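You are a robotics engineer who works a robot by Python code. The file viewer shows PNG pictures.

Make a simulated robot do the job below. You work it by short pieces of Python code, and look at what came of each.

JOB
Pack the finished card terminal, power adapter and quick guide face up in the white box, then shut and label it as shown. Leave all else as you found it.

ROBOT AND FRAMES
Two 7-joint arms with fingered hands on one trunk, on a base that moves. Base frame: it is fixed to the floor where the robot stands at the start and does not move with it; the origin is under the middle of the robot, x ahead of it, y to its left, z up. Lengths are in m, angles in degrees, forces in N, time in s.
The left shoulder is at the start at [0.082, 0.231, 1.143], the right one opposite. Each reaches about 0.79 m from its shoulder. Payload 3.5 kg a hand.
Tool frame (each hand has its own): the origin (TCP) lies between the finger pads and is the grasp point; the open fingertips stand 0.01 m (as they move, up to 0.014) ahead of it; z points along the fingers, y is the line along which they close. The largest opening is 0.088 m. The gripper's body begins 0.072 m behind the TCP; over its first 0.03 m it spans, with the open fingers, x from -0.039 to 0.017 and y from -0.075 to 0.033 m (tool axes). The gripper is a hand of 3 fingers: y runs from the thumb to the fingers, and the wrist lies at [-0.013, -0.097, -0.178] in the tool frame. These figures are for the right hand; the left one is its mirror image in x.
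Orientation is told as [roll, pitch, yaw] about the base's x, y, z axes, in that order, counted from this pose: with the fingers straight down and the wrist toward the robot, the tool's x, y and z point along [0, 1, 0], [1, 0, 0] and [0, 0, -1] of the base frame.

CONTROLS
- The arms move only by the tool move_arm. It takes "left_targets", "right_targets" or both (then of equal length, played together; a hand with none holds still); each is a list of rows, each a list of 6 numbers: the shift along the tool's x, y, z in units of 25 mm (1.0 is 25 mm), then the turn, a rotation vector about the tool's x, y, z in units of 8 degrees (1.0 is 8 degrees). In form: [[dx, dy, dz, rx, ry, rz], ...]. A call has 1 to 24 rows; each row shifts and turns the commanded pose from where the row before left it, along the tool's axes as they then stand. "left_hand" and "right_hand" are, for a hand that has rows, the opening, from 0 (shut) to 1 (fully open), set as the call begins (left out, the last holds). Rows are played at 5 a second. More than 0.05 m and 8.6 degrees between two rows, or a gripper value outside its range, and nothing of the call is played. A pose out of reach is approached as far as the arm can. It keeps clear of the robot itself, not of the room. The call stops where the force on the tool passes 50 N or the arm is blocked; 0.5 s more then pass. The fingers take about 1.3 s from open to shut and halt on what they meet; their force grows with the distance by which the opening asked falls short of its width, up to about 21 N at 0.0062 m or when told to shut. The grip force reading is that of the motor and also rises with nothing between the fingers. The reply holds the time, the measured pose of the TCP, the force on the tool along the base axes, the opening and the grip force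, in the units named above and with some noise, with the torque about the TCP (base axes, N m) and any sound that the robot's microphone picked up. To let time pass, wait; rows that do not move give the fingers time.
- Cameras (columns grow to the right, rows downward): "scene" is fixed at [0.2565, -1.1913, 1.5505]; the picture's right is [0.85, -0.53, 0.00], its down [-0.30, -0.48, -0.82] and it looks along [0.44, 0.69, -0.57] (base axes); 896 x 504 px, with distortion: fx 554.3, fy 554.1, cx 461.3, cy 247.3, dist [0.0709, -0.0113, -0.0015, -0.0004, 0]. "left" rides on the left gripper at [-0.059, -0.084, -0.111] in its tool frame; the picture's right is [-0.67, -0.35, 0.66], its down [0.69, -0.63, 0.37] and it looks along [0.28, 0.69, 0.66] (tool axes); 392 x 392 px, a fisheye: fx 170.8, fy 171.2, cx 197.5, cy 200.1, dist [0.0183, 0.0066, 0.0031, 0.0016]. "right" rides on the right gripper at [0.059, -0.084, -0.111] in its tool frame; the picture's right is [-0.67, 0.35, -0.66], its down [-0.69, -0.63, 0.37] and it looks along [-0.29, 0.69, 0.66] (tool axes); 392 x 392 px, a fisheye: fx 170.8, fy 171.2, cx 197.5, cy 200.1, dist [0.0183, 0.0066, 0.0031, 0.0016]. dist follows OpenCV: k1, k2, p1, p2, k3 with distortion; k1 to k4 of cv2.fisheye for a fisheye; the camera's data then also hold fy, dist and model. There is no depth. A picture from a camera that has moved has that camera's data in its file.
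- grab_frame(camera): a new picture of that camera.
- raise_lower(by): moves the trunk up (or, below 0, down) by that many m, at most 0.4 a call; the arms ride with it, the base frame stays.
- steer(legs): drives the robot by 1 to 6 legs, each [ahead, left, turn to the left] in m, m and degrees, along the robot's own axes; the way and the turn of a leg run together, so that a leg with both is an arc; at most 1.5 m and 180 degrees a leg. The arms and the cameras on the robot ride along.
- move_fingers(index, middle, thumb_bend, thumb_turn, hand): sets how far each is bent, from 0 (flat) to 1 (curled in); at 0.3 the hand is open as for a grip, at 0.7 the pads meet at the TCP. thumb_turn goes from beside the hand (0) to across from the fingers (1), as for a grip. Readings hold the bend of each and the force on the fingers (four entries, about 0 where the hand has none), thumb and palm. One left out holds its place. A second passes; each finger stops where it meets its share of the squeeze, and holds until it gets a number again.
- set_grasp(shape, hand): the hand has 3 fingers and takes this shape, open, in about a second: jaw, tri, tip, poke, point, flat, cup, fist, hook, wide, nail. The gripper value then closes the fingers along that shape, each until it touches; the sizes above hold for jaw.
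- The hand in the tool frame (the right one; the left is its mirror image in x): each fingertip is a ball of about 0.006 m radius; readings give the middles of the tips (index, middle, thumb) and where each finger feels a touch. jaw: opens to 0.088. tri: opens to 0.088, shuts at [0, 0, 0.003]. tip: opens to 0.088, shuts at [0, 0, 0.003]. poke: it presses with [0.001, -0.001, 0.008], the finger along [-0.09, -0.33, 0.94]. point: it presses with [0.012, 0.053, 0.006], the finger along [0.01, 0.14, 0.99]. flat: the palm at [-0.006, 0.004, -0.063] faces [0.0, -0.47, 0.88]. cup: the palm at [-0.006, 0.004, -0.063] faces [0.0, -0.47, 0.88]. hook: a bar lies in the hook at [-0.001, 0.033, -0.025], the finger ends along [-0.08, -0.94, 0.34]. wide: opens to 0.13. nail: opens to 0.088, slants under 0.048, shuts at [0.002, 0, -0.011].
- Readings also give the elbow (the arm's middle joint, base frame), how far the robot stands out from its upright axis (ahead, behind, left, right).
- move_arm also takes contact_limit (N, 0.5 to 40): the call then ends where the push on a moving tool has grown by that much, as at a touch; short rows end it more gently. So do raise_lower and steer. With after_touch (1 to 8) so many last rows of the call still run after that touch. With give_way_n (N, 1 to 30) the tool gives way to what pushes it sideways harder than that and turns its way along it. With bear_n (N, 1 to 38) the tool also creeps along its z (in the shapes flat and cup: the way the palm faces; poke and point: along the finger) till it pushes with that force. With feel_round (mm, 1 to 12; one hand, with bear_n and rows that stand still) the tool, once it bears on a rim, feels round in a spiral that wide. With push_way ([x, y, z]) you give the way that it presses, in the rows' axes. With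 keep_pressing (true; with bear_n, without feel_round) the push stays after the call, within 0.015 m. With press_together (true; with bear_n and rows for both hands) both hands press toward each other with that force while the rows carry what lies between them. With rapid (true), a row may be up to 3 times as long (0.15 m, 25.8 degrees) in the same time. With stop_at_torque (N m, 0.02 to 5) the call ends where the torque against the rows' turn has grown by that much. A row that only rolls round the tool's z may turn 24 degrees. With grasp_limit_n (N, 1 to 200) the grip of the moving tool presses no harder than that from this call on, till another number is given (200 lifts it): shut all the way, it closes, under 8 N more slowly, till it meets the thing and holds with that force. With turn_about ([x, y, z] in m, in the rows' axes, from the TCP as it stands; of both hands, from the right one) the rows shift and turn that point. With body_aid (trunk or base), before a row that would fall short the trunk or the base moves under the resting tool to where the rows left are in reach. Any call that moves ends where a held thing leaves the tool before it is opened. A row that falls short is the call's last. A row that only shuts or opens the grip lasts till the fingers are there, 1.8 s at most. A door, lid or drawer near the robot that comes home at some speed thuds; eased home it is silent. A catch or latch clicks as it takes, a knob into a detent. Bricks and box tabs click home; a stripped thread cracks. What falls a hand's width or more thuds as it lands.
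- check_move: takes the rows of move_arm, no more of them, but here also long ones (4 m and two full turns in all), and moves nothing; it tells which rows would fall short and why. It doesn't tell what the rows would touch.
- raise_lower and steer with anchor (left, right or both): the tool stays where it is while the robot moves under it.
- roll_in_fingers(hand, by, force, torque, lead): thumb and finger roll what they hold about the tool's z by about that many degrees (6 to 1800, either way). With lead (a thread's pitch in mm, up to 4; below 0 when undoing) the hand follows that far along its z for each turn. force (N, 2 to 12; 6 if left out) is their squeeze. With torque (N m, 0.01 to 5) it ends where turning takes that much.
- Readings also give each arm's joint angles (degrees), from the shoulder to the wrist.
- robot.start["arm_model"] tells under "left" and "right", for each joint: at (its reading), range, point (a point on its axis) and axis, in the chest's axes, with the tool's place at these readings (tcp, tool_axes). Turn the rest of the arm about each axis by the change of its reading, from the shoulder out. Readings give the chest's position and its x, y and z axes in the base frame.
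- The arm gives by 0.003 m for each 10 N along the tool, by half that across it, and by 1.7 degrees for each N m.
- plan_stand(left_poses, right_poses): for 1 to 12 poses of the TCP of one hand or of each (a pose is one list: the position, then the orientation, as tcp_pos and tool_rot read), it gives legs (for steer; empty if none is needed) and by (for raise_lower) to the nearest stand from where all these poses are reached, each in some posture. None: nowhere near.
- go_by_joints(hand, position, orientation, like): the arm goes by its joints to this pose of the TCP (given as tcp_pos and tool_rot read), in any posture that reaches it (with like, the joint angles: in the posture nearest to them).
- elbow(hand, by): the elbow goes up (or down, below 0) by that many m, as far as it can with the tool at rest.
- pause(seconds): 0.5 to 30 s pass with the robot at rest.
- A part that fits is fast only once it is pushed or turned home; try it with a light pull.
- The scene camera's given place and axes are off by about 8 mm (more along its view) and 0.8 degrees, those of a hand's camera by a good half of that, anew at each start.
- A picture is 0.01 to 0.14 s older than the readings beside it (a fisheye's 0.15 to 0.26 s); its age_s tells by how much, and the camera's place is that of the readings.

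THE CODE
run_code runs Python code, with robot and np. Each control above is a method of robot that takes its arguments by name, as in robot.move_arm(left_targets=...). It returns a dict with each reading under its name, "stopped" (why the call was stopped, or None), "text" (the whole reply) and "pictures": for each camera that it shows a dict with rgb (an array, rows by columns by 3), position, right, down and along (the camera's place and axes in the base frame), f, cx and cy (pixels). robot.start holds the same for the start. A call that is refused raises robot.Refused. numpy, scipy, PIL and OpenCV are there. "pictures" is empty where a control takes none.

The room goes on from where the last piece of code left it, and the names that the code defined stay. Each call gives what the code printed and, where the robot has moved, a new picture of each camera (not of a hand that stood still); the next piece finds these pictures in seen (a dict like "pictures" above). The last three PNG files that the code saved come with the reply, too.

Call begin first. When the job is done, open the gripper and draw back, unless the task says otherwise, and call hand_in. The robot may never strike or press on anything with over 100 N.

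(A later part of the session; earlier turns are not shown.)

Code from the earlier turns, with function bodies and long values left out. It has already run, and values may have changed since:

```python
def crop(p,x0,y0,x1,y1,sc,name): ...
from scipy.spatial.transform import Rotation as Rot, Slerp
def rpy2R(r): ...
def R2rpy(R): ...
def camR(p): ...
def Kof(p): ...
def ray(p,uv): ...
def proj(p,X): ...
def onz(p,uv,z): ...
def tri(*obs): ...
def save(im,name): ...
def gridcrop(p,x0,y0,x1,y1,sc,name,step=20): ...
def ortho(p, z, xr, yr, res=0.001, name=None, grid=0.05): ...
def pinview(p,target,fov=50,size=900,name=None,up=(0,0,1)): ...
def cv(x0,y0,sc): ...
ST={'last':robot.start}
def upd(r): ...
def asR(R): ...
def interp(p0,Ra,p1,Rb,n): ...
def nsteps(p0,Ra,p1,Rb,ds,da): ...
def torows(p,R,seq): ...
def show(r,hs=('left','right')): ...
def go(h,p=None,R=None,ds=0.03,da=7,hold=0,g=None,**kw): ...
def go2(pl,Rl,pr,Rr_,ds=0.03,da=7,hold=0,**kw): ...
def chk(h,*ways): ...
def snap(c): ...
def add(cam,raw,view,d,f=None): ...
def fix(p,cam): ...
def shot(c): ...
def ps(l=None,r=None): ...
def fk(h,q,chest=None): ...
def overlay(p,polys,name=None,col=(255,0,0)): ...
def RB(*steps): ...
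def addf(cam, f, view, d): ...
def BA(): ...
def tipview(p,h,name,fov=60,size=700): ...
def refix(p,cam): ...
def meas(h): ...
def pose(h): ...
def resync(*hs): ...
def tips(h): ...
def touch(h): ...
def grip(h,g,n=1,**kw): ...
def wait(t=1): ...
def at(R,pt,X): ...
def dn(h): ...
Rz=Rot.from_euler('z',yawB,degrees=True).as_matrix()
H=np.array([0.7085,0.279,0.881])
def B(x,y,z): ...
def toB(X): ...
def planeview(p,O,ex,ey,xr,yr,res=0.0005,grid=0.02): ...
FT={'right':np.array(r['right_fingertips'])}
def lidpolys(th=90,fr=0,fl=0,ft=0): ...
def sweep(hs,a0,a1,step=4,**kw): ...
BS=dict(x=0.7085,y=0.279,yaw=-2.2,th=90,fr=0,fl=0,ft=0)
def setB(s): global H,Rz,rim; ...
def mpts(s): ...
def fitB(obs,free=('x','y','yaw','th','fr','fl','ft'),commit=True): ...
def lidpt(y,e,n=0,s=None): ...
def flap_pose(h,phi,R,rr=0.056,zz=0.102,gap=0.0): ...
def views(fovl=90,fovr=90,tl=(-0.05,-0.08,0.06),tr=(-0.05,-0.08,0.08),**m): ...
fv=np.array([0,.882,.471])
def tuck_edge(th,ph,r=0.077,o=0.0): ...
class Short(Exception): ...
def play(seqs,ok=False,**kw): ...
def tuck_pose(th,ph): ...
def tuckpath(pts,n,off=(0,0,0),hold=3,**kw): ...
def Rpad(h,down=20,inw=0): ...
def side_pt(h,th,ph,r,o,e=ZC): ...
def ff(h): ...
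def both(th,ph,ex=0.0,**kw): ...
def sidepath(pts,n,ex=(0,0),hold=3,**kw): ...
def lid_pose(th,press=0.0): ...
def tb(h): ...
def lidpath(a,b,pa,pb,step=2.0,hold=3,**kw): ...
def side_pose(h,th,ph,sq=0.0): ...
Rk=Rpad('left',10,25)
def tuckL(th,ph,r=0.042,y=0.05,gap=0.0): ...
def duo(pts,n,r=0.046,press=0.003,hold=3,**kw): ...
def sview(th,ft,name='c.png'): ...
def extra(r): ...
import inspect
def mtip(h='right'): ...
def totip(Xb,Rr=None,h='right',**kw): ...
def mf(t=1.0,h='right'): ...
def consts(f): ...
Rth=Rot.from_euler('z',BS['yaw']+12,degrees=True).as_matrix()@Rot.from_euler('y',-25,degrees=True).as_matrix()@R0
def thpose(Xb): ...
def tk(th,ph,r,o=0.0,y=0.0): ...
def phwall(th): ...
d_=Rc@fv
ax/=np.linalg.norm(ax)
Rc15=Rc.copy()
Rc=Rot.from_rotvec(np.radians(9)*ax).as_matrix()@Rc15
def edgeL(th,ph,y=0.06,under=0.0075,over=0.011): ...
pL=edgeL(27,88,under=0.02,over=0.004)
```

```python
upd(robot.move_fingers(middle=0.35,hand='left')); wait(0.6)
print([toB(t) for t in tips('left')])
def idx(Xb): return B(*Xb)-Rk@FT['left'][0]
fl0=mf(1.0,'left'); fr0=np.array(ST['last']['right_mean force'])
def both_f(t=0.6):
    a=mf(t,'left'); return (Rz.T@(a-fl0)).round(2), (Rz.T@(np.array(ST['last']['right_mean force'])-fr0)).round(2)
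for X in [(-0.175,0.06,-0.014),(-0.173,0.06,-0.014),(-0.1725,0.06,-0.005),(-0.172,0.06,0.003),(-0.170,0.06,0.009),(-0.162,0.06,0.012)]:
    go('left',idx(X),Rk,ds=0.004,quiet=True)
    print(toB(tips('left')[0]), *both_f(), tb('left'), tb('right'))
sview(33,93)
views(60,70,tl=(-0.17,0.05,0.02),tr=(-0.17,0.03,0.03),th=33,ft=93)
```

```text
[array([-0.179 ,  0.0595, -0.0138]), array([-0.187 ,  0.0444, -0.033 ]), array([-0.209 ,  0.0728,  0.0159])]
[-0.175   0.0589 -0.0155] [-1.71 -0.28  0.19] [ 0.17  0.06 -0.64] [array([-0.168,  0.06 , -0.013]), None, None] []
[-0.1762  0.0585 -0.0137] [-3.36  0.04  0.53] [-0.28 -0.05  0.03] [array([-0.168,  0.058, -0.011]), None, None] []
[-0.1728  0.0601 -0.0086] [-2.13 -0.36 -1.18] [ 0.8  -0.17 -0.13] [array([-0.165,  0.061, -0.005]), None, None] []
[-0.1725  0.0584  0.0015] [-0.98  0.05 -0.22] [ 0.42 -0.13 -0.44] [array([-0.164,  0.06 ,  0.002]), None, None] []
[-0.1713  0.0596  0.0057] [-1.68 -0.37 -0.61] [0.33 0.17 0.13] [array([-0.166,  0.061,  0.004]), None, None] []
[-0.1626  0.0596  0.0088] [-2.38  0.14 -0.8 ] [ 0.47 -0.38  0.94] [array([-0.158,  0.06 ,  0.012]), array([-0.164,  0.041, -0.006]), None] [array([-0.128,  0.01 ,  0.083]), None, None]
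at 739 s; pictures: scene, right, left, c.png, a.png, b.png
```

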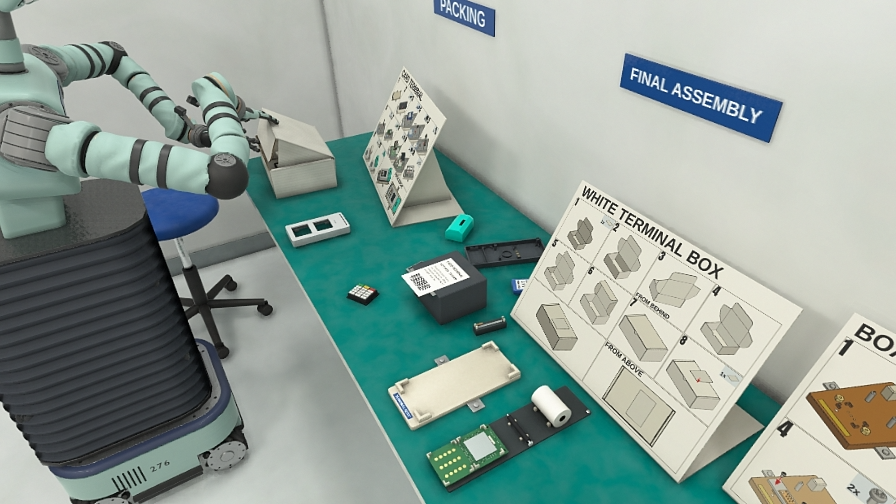

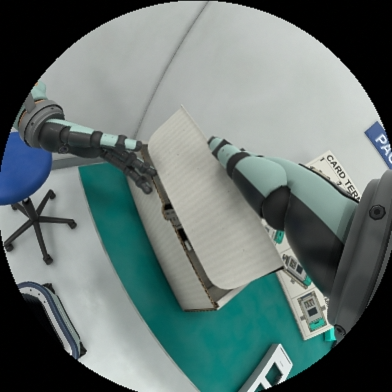

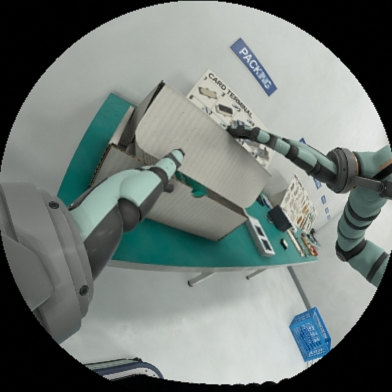

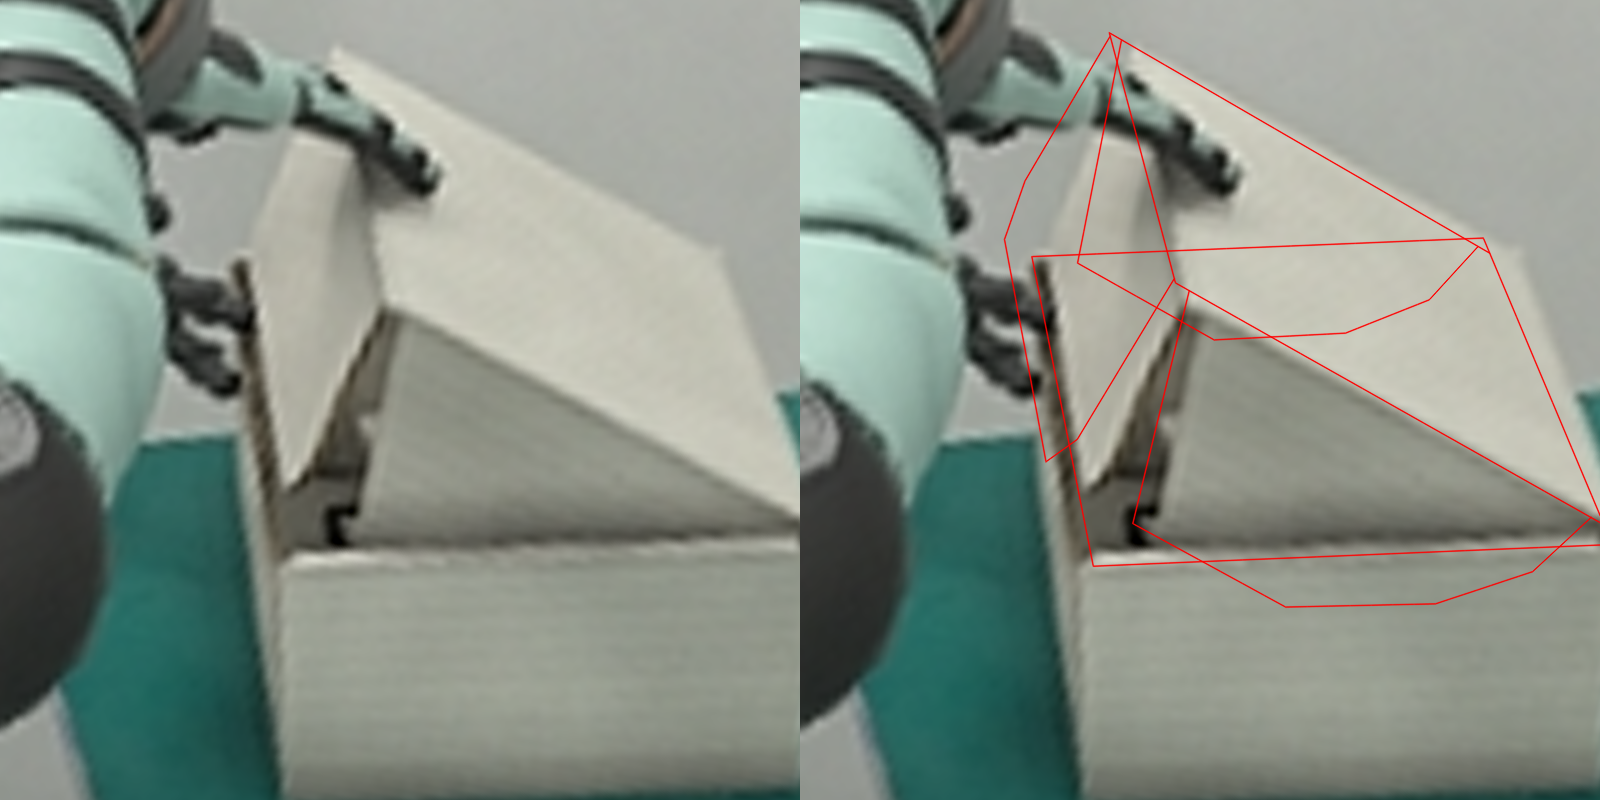

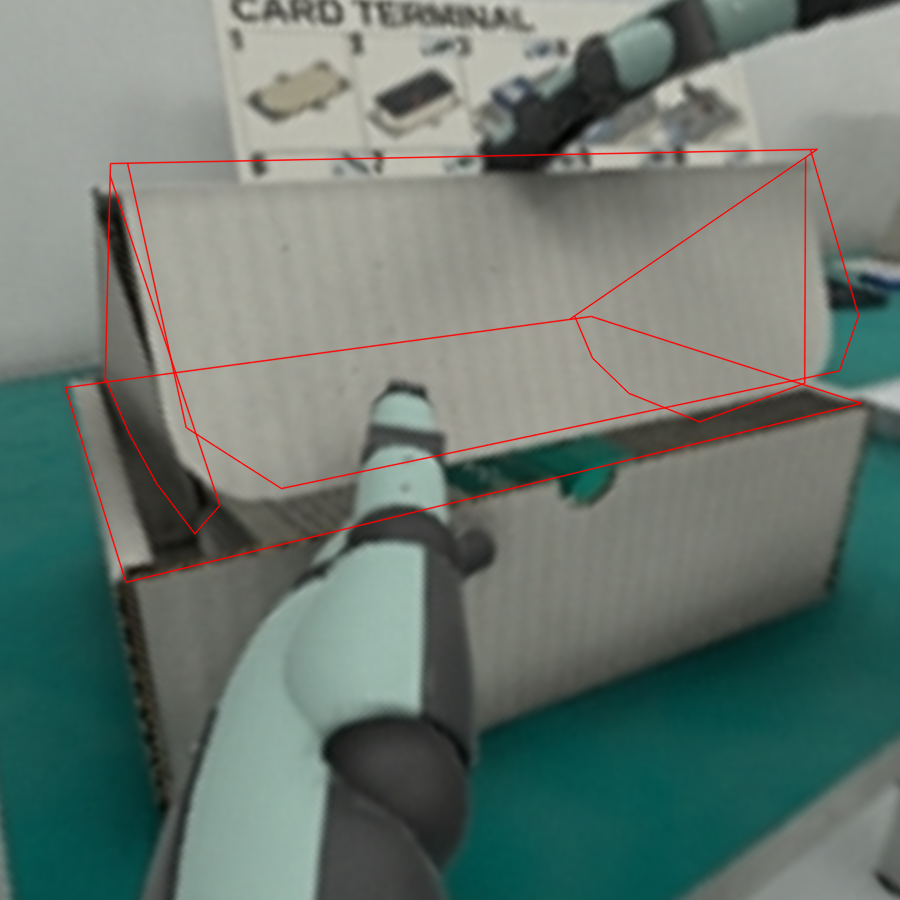

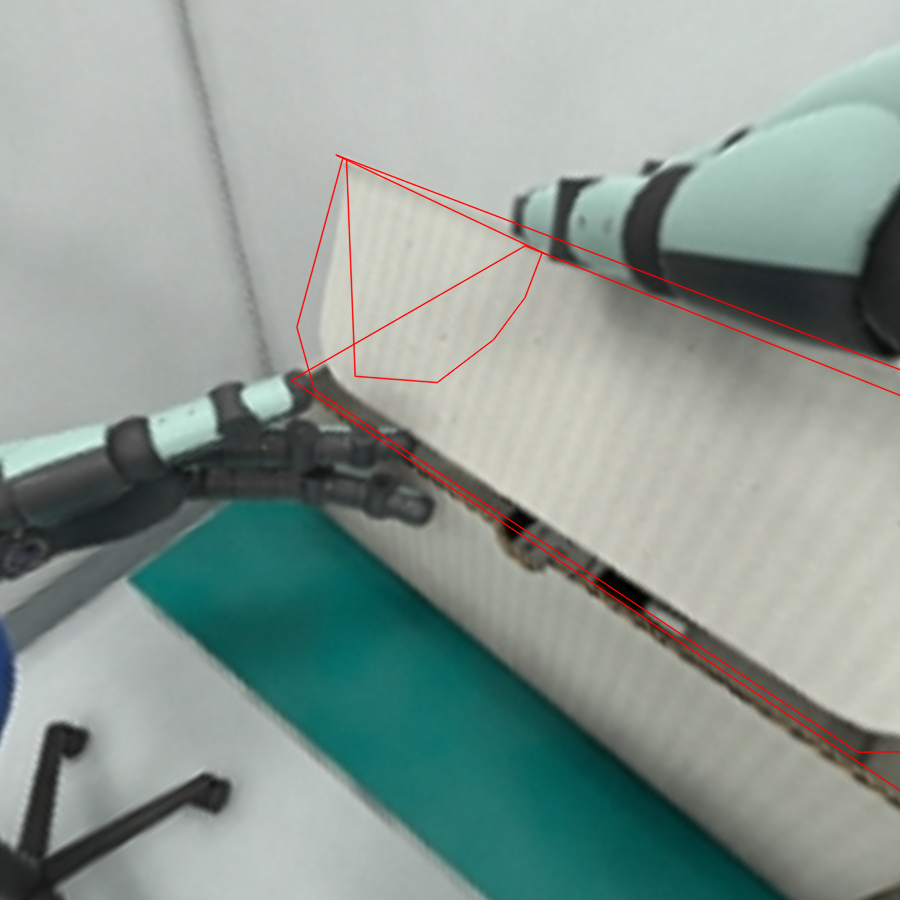

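```python
go('right',lid_pose(43,0.0),Rc,ds=0.008,quiet=True)
print(*both_f(), tb('left'), tb('right'))
for X in [(-0.163,0.06,0.016),(-0.162,0.06,0.026),(-0.155,0.06,0.029)]:
    go('left',idx(X),Rk,ds=0.004,quiet=True)
    print(toB(tips('left')[0]), *both_f(), tb('left'), tb('right'))
sview(38,93)
views(60,70,tl=(-0.17,0.05,0.04),tr=(-0.17,0.03,0.05),th=38,ft=93)
```

```text
[-2.    0.11 -0.34] [ 0.22 -0.1  -0.31] [array([-0.159,  0.06 ,  0.016]), array([-0.164,  0.04 , -0.004]), None] []
[-0.1622  0.061   0.0135] [-0.44 -0.06 -0.17] [ 0.   -0.11  0.11] [array([-0.16 ,  0.061,  0.018]), None, None] []
[-0.1599  0.0601  0.0249] [-0.58 -0.28 -0.32] [ 0.05 -0.03 -0.12] [array([-0.158,  0.061,  0.028]), None, None] []
[-0.1546  0.0615  0.0289] [-0.32  0.24 -0.31] [ 0.07 -0.22  0.03] [array([-0.156,  0.063,  0.034]), None, None] []
at 745 s; pictures: scene, right, left, c.png, a.png, b.png
```

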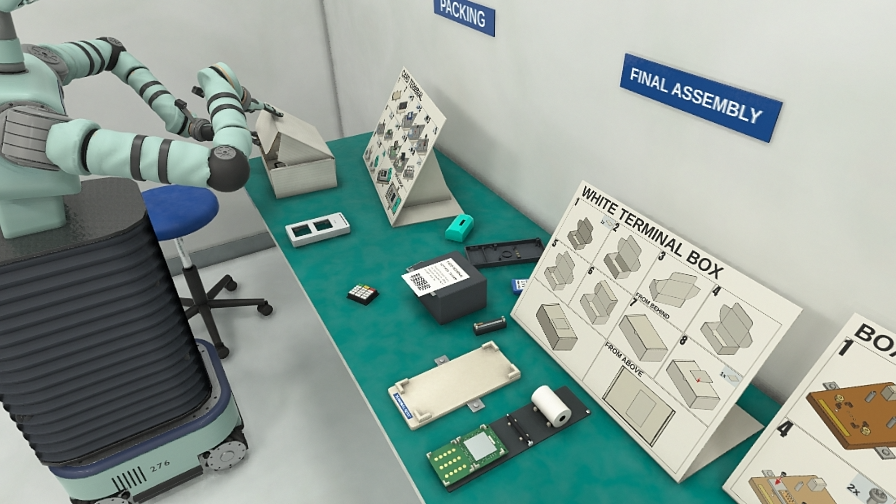

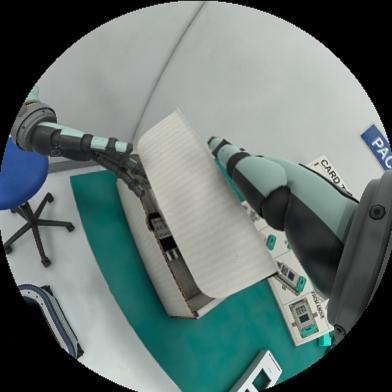

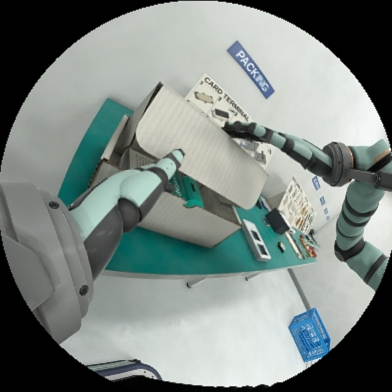

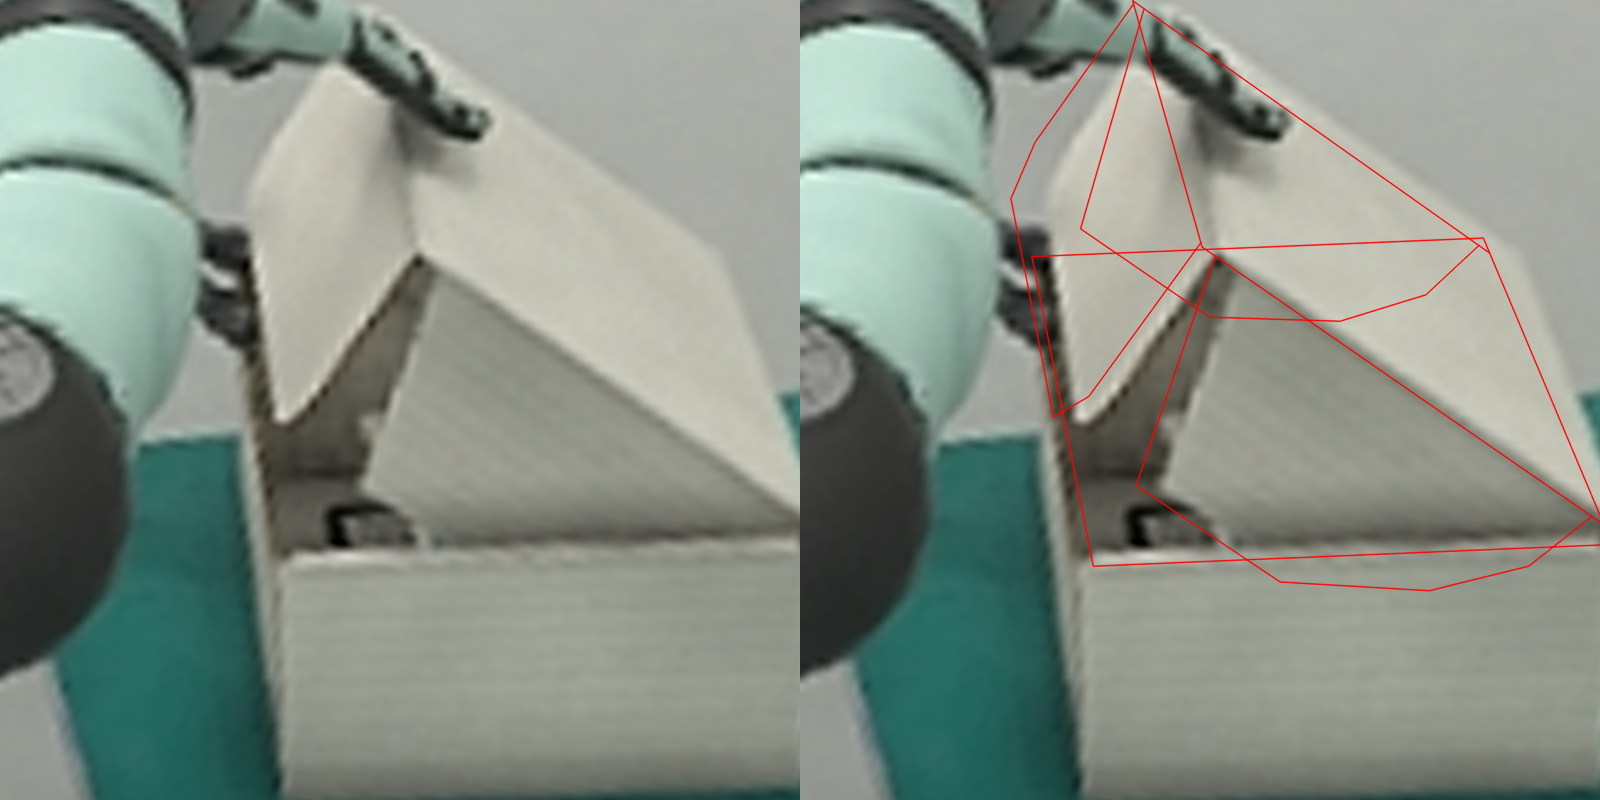

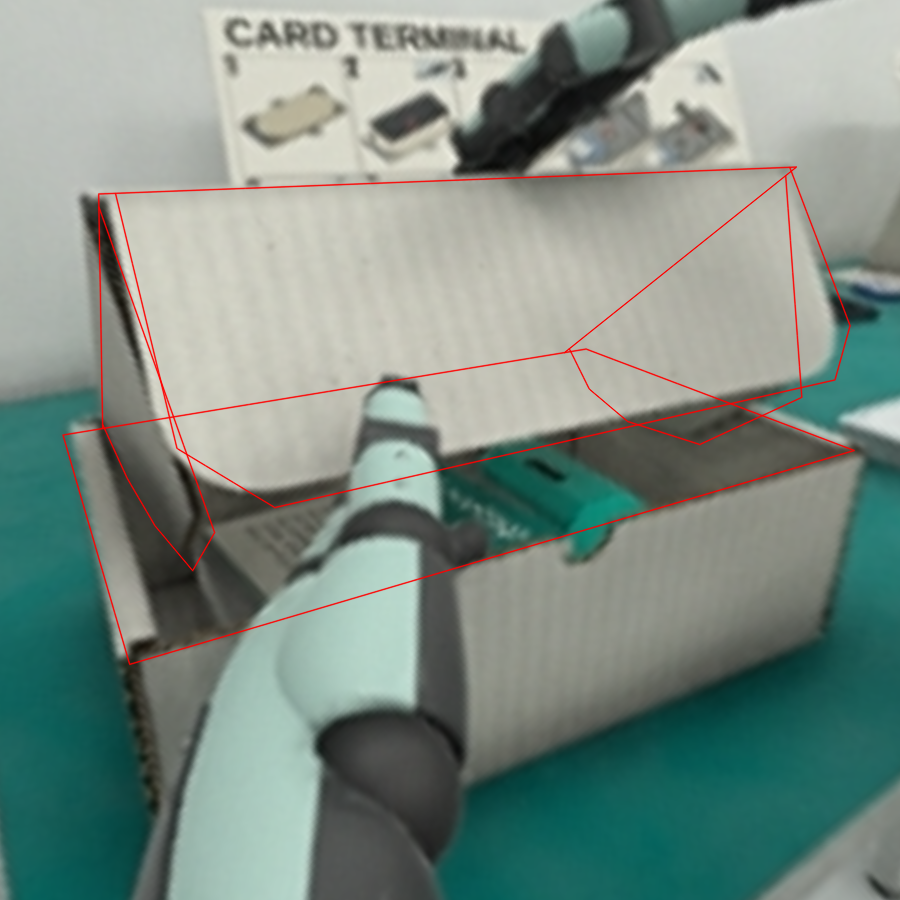

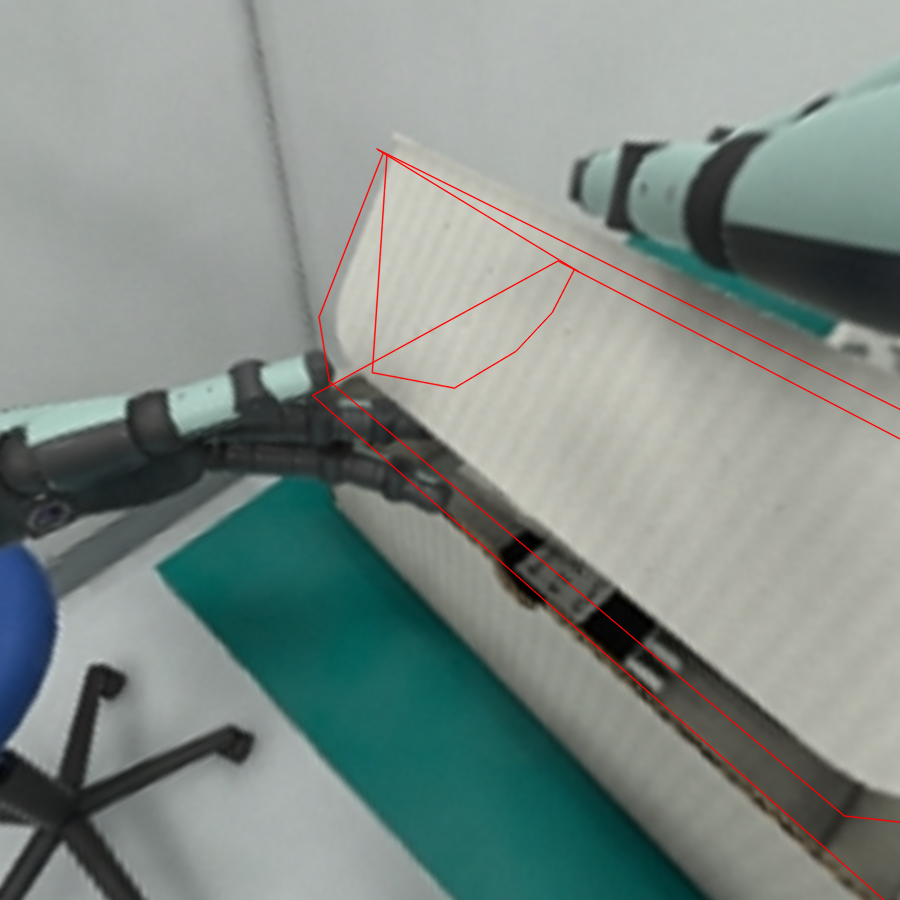

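```python
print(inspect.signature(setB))
BS['x']+=0.004; BS['yaw']-=1.0
try: setB()
except TypeError: setB(BS)
print(H, toB(tips('left')[0]))
go('right',lid_pose(40,0.0),Rc,ds=0.004,quiet=True)
print(*both_f(), tb('left'), tb('right'))
def est(E,):
    D=np.hypot(E[0],E[2]); c=(D*D-0.16**2-0.077**2)/(2*0.16*0.077); ph=np.degrees(np.arccos(np.clip(c,-1,1)))
    th=np.degrees(np.arctan2(E[2],-E[0])+np.arctan2(0.077*np.sin(np.radians(ph)),0.16+0.077*np.cos(np.radians(ph))))
    return round(th,1),round(ph,1)
for ph,ov in [(93,0.006),(85,0.009),(75,0.010),(65,0.010),(55,0.010)]:
    go('left',edgeL(38.5,ph,over=ov),Rk,ds=0.004,quiet=True)
    a=both_f(); t=tb('left')
    print(ph,toB(tips('left')[0]), *a, t, tb('right'), est(t[0]) if len(t) and t[0] is not None else None)
sview(38.5,55)
views(60,70,tl=(-0.17,0.05,0.06),tr=(-0.17,0.03,0.07),th=38.5,ft=55)
```

```text
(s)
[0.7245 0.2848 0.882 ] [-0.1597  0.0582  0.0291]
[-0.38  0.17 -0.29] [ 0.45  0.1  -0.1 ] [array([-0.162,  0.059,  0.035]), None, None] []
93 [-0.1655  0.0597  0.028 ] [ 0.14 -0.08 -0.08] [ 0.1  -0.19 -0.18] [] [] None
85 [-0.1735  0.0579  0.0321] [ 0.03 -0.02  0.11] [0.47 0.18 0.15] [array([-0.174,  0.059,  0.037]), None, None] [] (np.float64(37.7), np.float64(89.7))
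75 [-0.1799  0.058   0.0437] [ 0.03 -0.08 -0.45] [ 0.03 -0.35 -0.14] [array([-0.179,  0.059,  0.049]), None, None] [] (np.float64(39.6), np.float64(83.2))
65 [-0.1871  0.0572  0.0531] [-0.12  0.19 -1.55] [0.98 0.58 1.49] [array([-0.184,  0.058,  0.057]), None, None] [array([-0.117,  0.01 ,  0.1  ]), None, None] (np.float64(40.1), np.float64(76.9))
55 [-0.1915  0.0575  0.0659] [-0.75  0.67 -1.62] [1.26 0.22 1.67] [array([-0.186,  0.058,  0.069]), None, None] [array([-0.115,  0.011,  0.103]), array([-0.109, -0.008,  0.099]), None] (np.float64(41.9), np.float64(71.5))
at 755 s; pictures: scene, right, left, c.png, a.png, b.png
```

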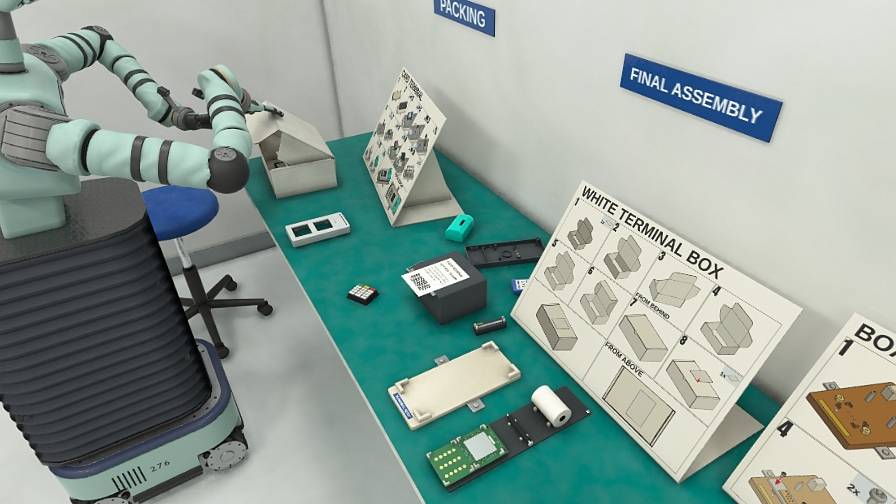

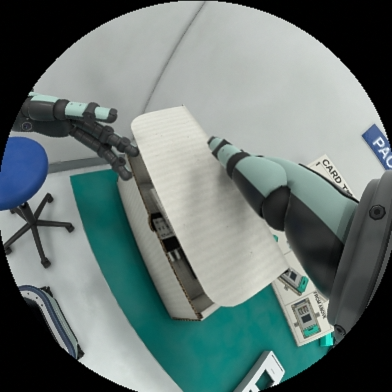

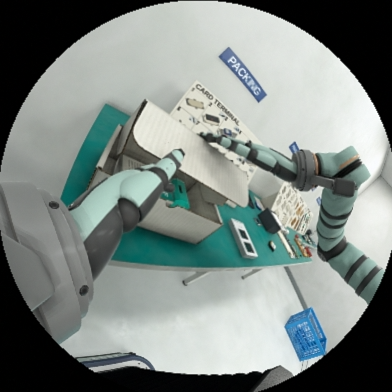

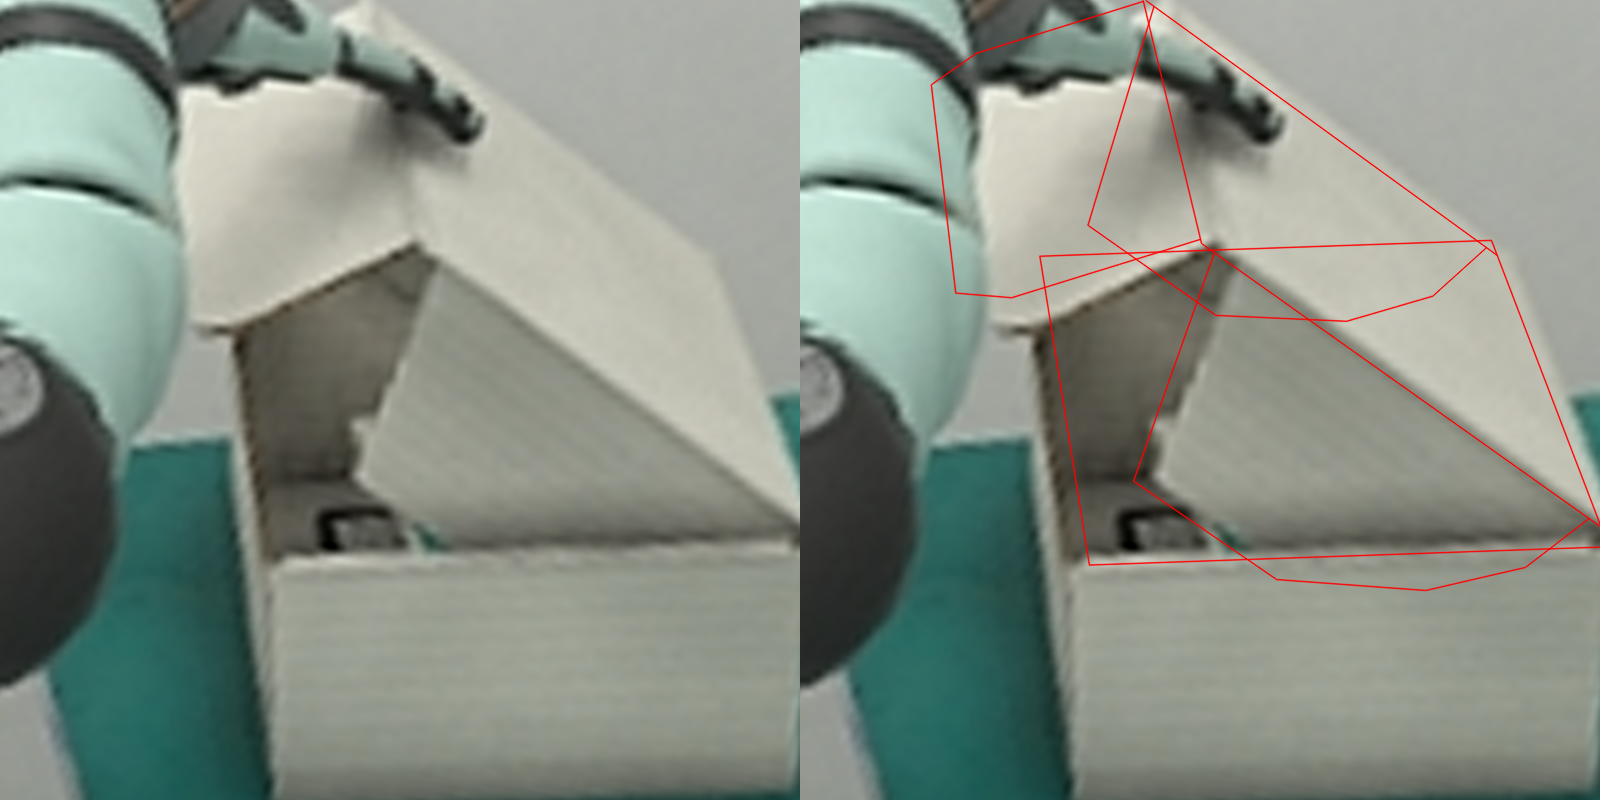

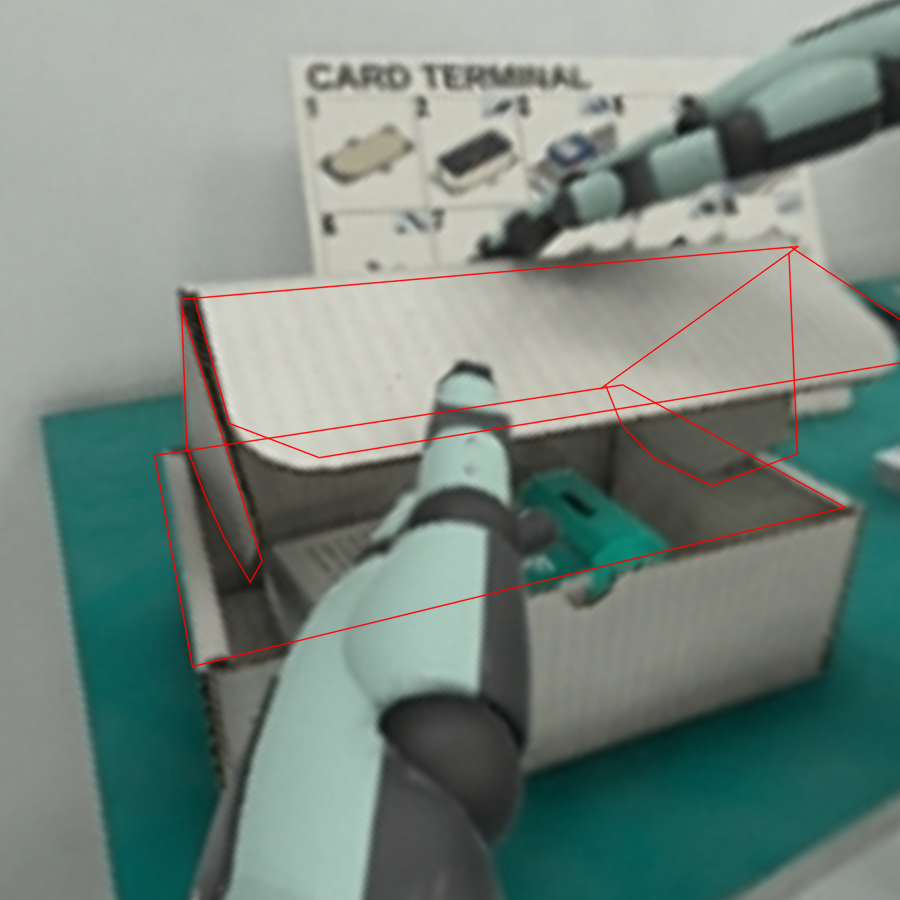

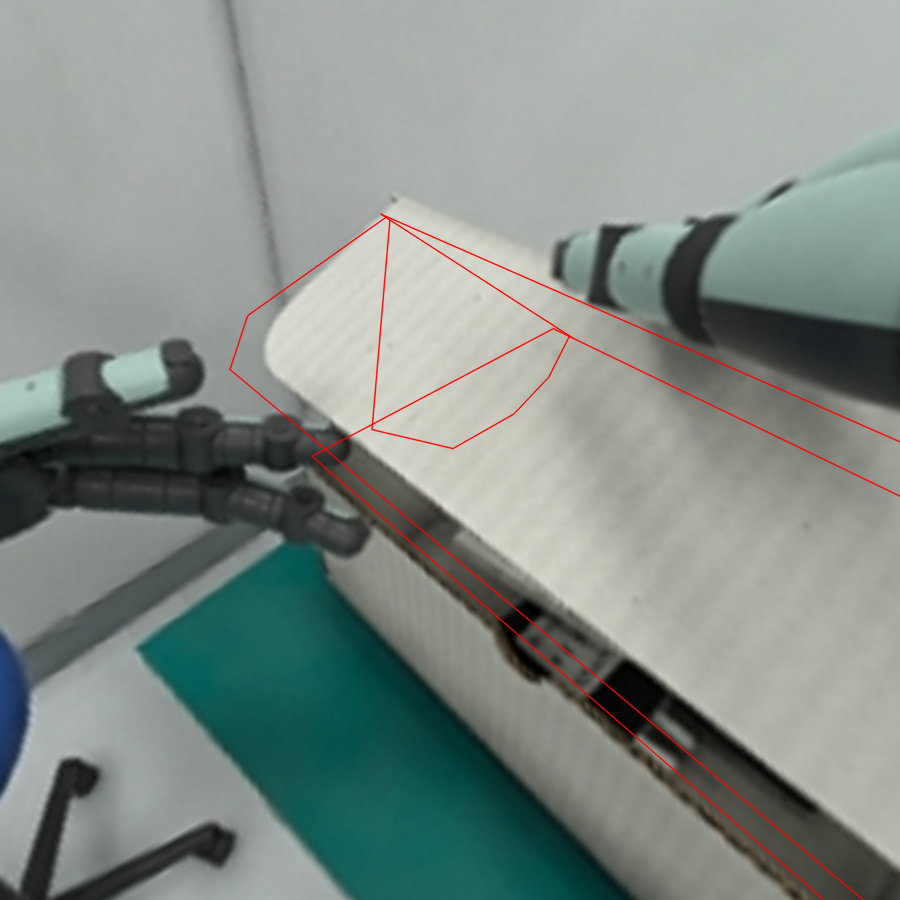

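```python
go('left',edgeL(38.5,70,over=0.014),Rk,ds=0.004,quiet=True)
go('left',edgeL(38.5,85,over=0.014),Rk,ds=0.004,quiet=True)
a=both_f(); t=tb('left'); print(toB(tips('left')[0]), *a, t, tb('right'))
go('left',edgeL(37,85,over=0.024),Rk,ds=0.004,quiet=True)
a=both_f(); t=tb('left'); print(toB(tips('left')[0]), *a, t, tb('right'))
sview(36,88)
views(60,70,tl=(-0.17,0.05,0.06),tr=(-0.17,0.03,0.07),th=36,ft=88)
```

```text
[-0.1659  0.0551  0.0315] [-1.94  0.31 -0.97] [ 0.83 -0.52  0.73] [array([-0.164,  0.056,  0.036]), None, None] [array([-0.118,  0.009,  0.1  ]), None, None]
[-0.1593  0.0521  0.0291] [ 0.03 -0.33 -0.04] [0.28 0.19 0.03] [array([-0.167,  0.059,  0.036]), None, None] []
at 760 s; pictures: scene, left, c.png, a.png, b.png
```

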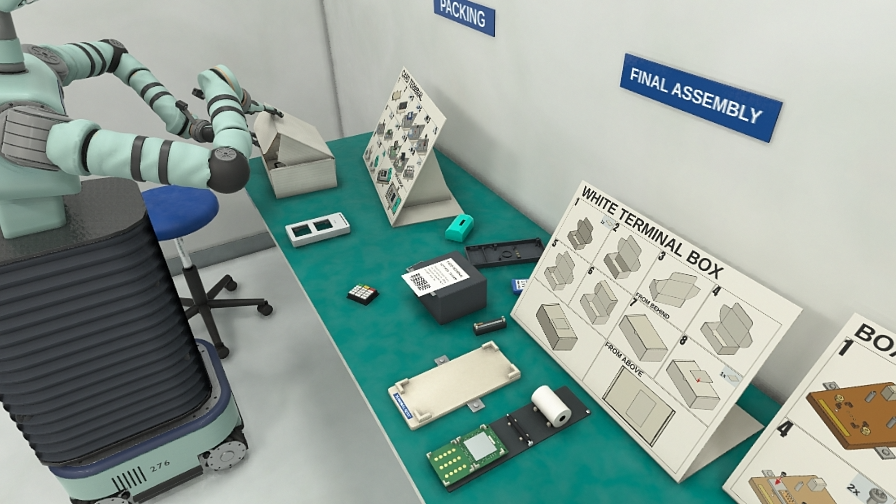

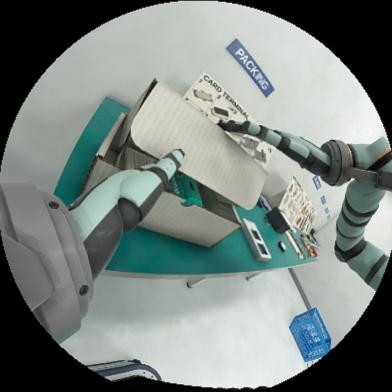

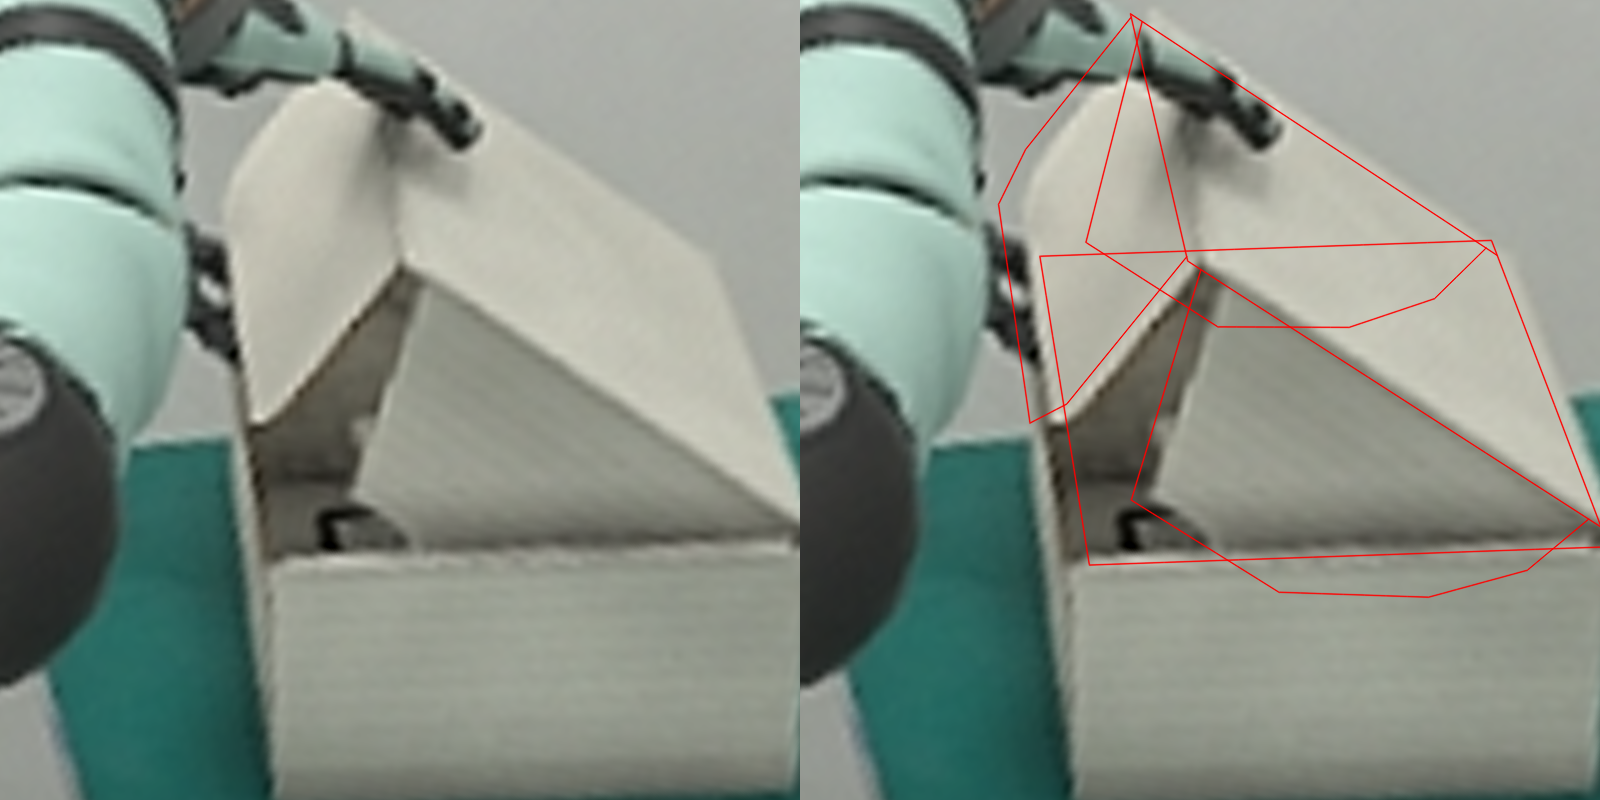

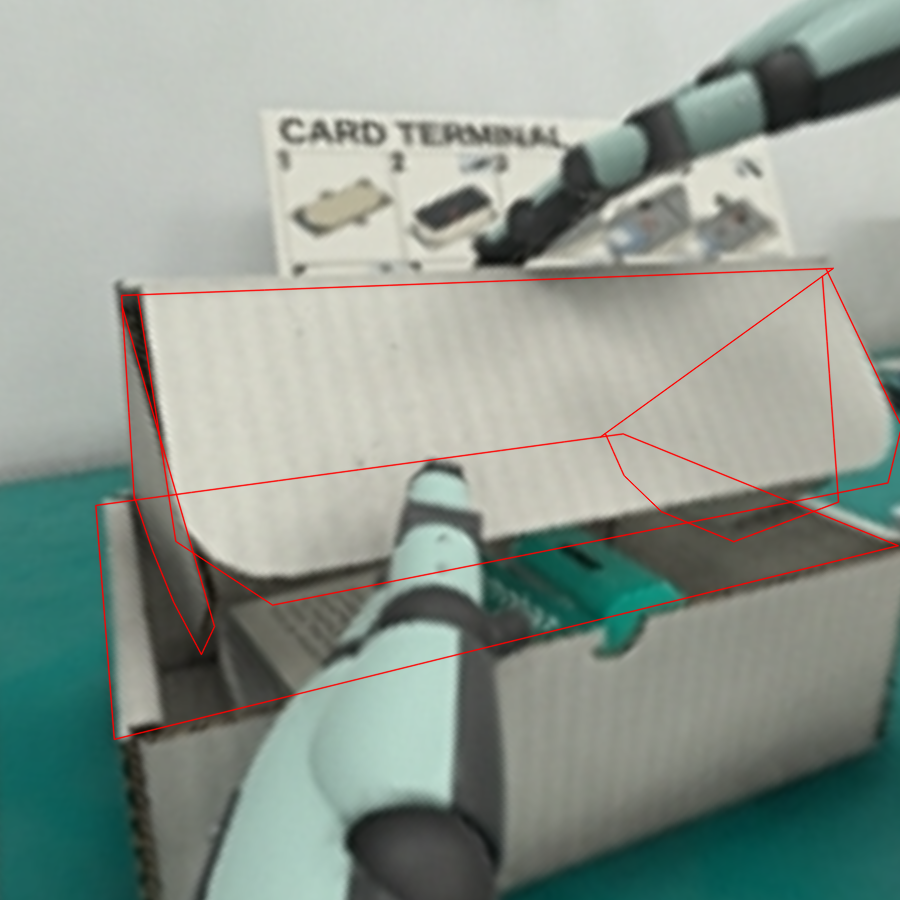

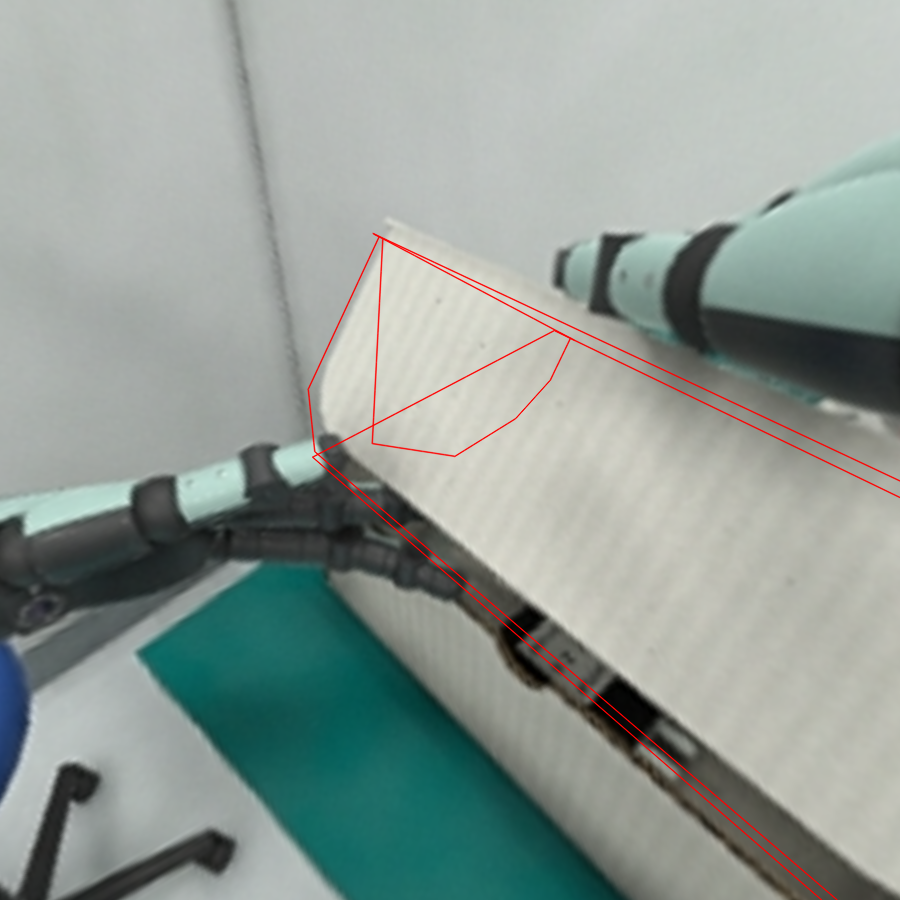

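```python
Fo=np.array([-0.119,0.101])
def edge_idx(psi,over=0.010,y=0.055,F=Fo):
    a=np.radians(psi); return (F[0]-0.076*np.cos(a)+over,y,F[1]+0.076*np.sin(a)-0.008)
for psi in [-50,-40,-30,-20,-12,-5]:
    go('left',idx(edge_idx(psi)),Rk,ds=0.004,quiet=True)
    a=both_f(); print(psi,toB(tips('left')[0]), *a, tb('left'), tb('right'))
sview(40,45)
views(60,70,tl=(-0.17,0.05,0.06),tr=(-0.17,0.03,0.07),th=40,ft=45)
```

```text
-50 [-0.1592  0.0548  0.0348] [-0.36 -0.02 -0.45] [ 0.32 -0.37  0.39] [array([-0.172,  0.064,  0.043]), None, None] [array([-0.116,  0.01 ,  0.101]), None, None]
-40 [-0.1673  0.0552  0.0437] [-0.39 -0.55 -0.9 ] [ 0.38 -0.33  0.21] [array([-0.178,  0.065,  0.053]), None, None] [array([-0.115,  0.011,  0.102]), None, None]
-30 [-0.1757  0.0541  0.0536] [ 0.21 -0.25 -1.1 ] [ 0.83 -0.37  0.43] [array([-0.187,  0.064,  0.062]), None, None] [array([-0.117,  0.01 ,  0.1  ]), None, None]
-20 [-0.1792  0.0557  0.0658] [-0.38 -0.64 -0.55] [ 0.83 -0.11  0.65] [array([-0.189,  0.065,  0.073]), None, None] [array([-0.115,  0.009,  0.1  ]), None, None]
-12 [-0.1813  0.0555  0.075 ] [-0.18  0.07 -0.97] [ 1.   -0.14  0.85] [array([-0.193,  0.066,  0.083]), None, None] [array([-0.116,  0.01 ,  0.101]), None, None]
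-5 [-0.1858  0.056   0.0845] [ 0.44 -0.55 -1.23] [ 0.55 -0.46  0.89] [array([-0.197,  0.065,  0.092]), None, None] [array([-0.117,  0.009,  0.1  ]), None, None]
at 770 s; pictures: scene, left, c.png, a.png, b.png
```

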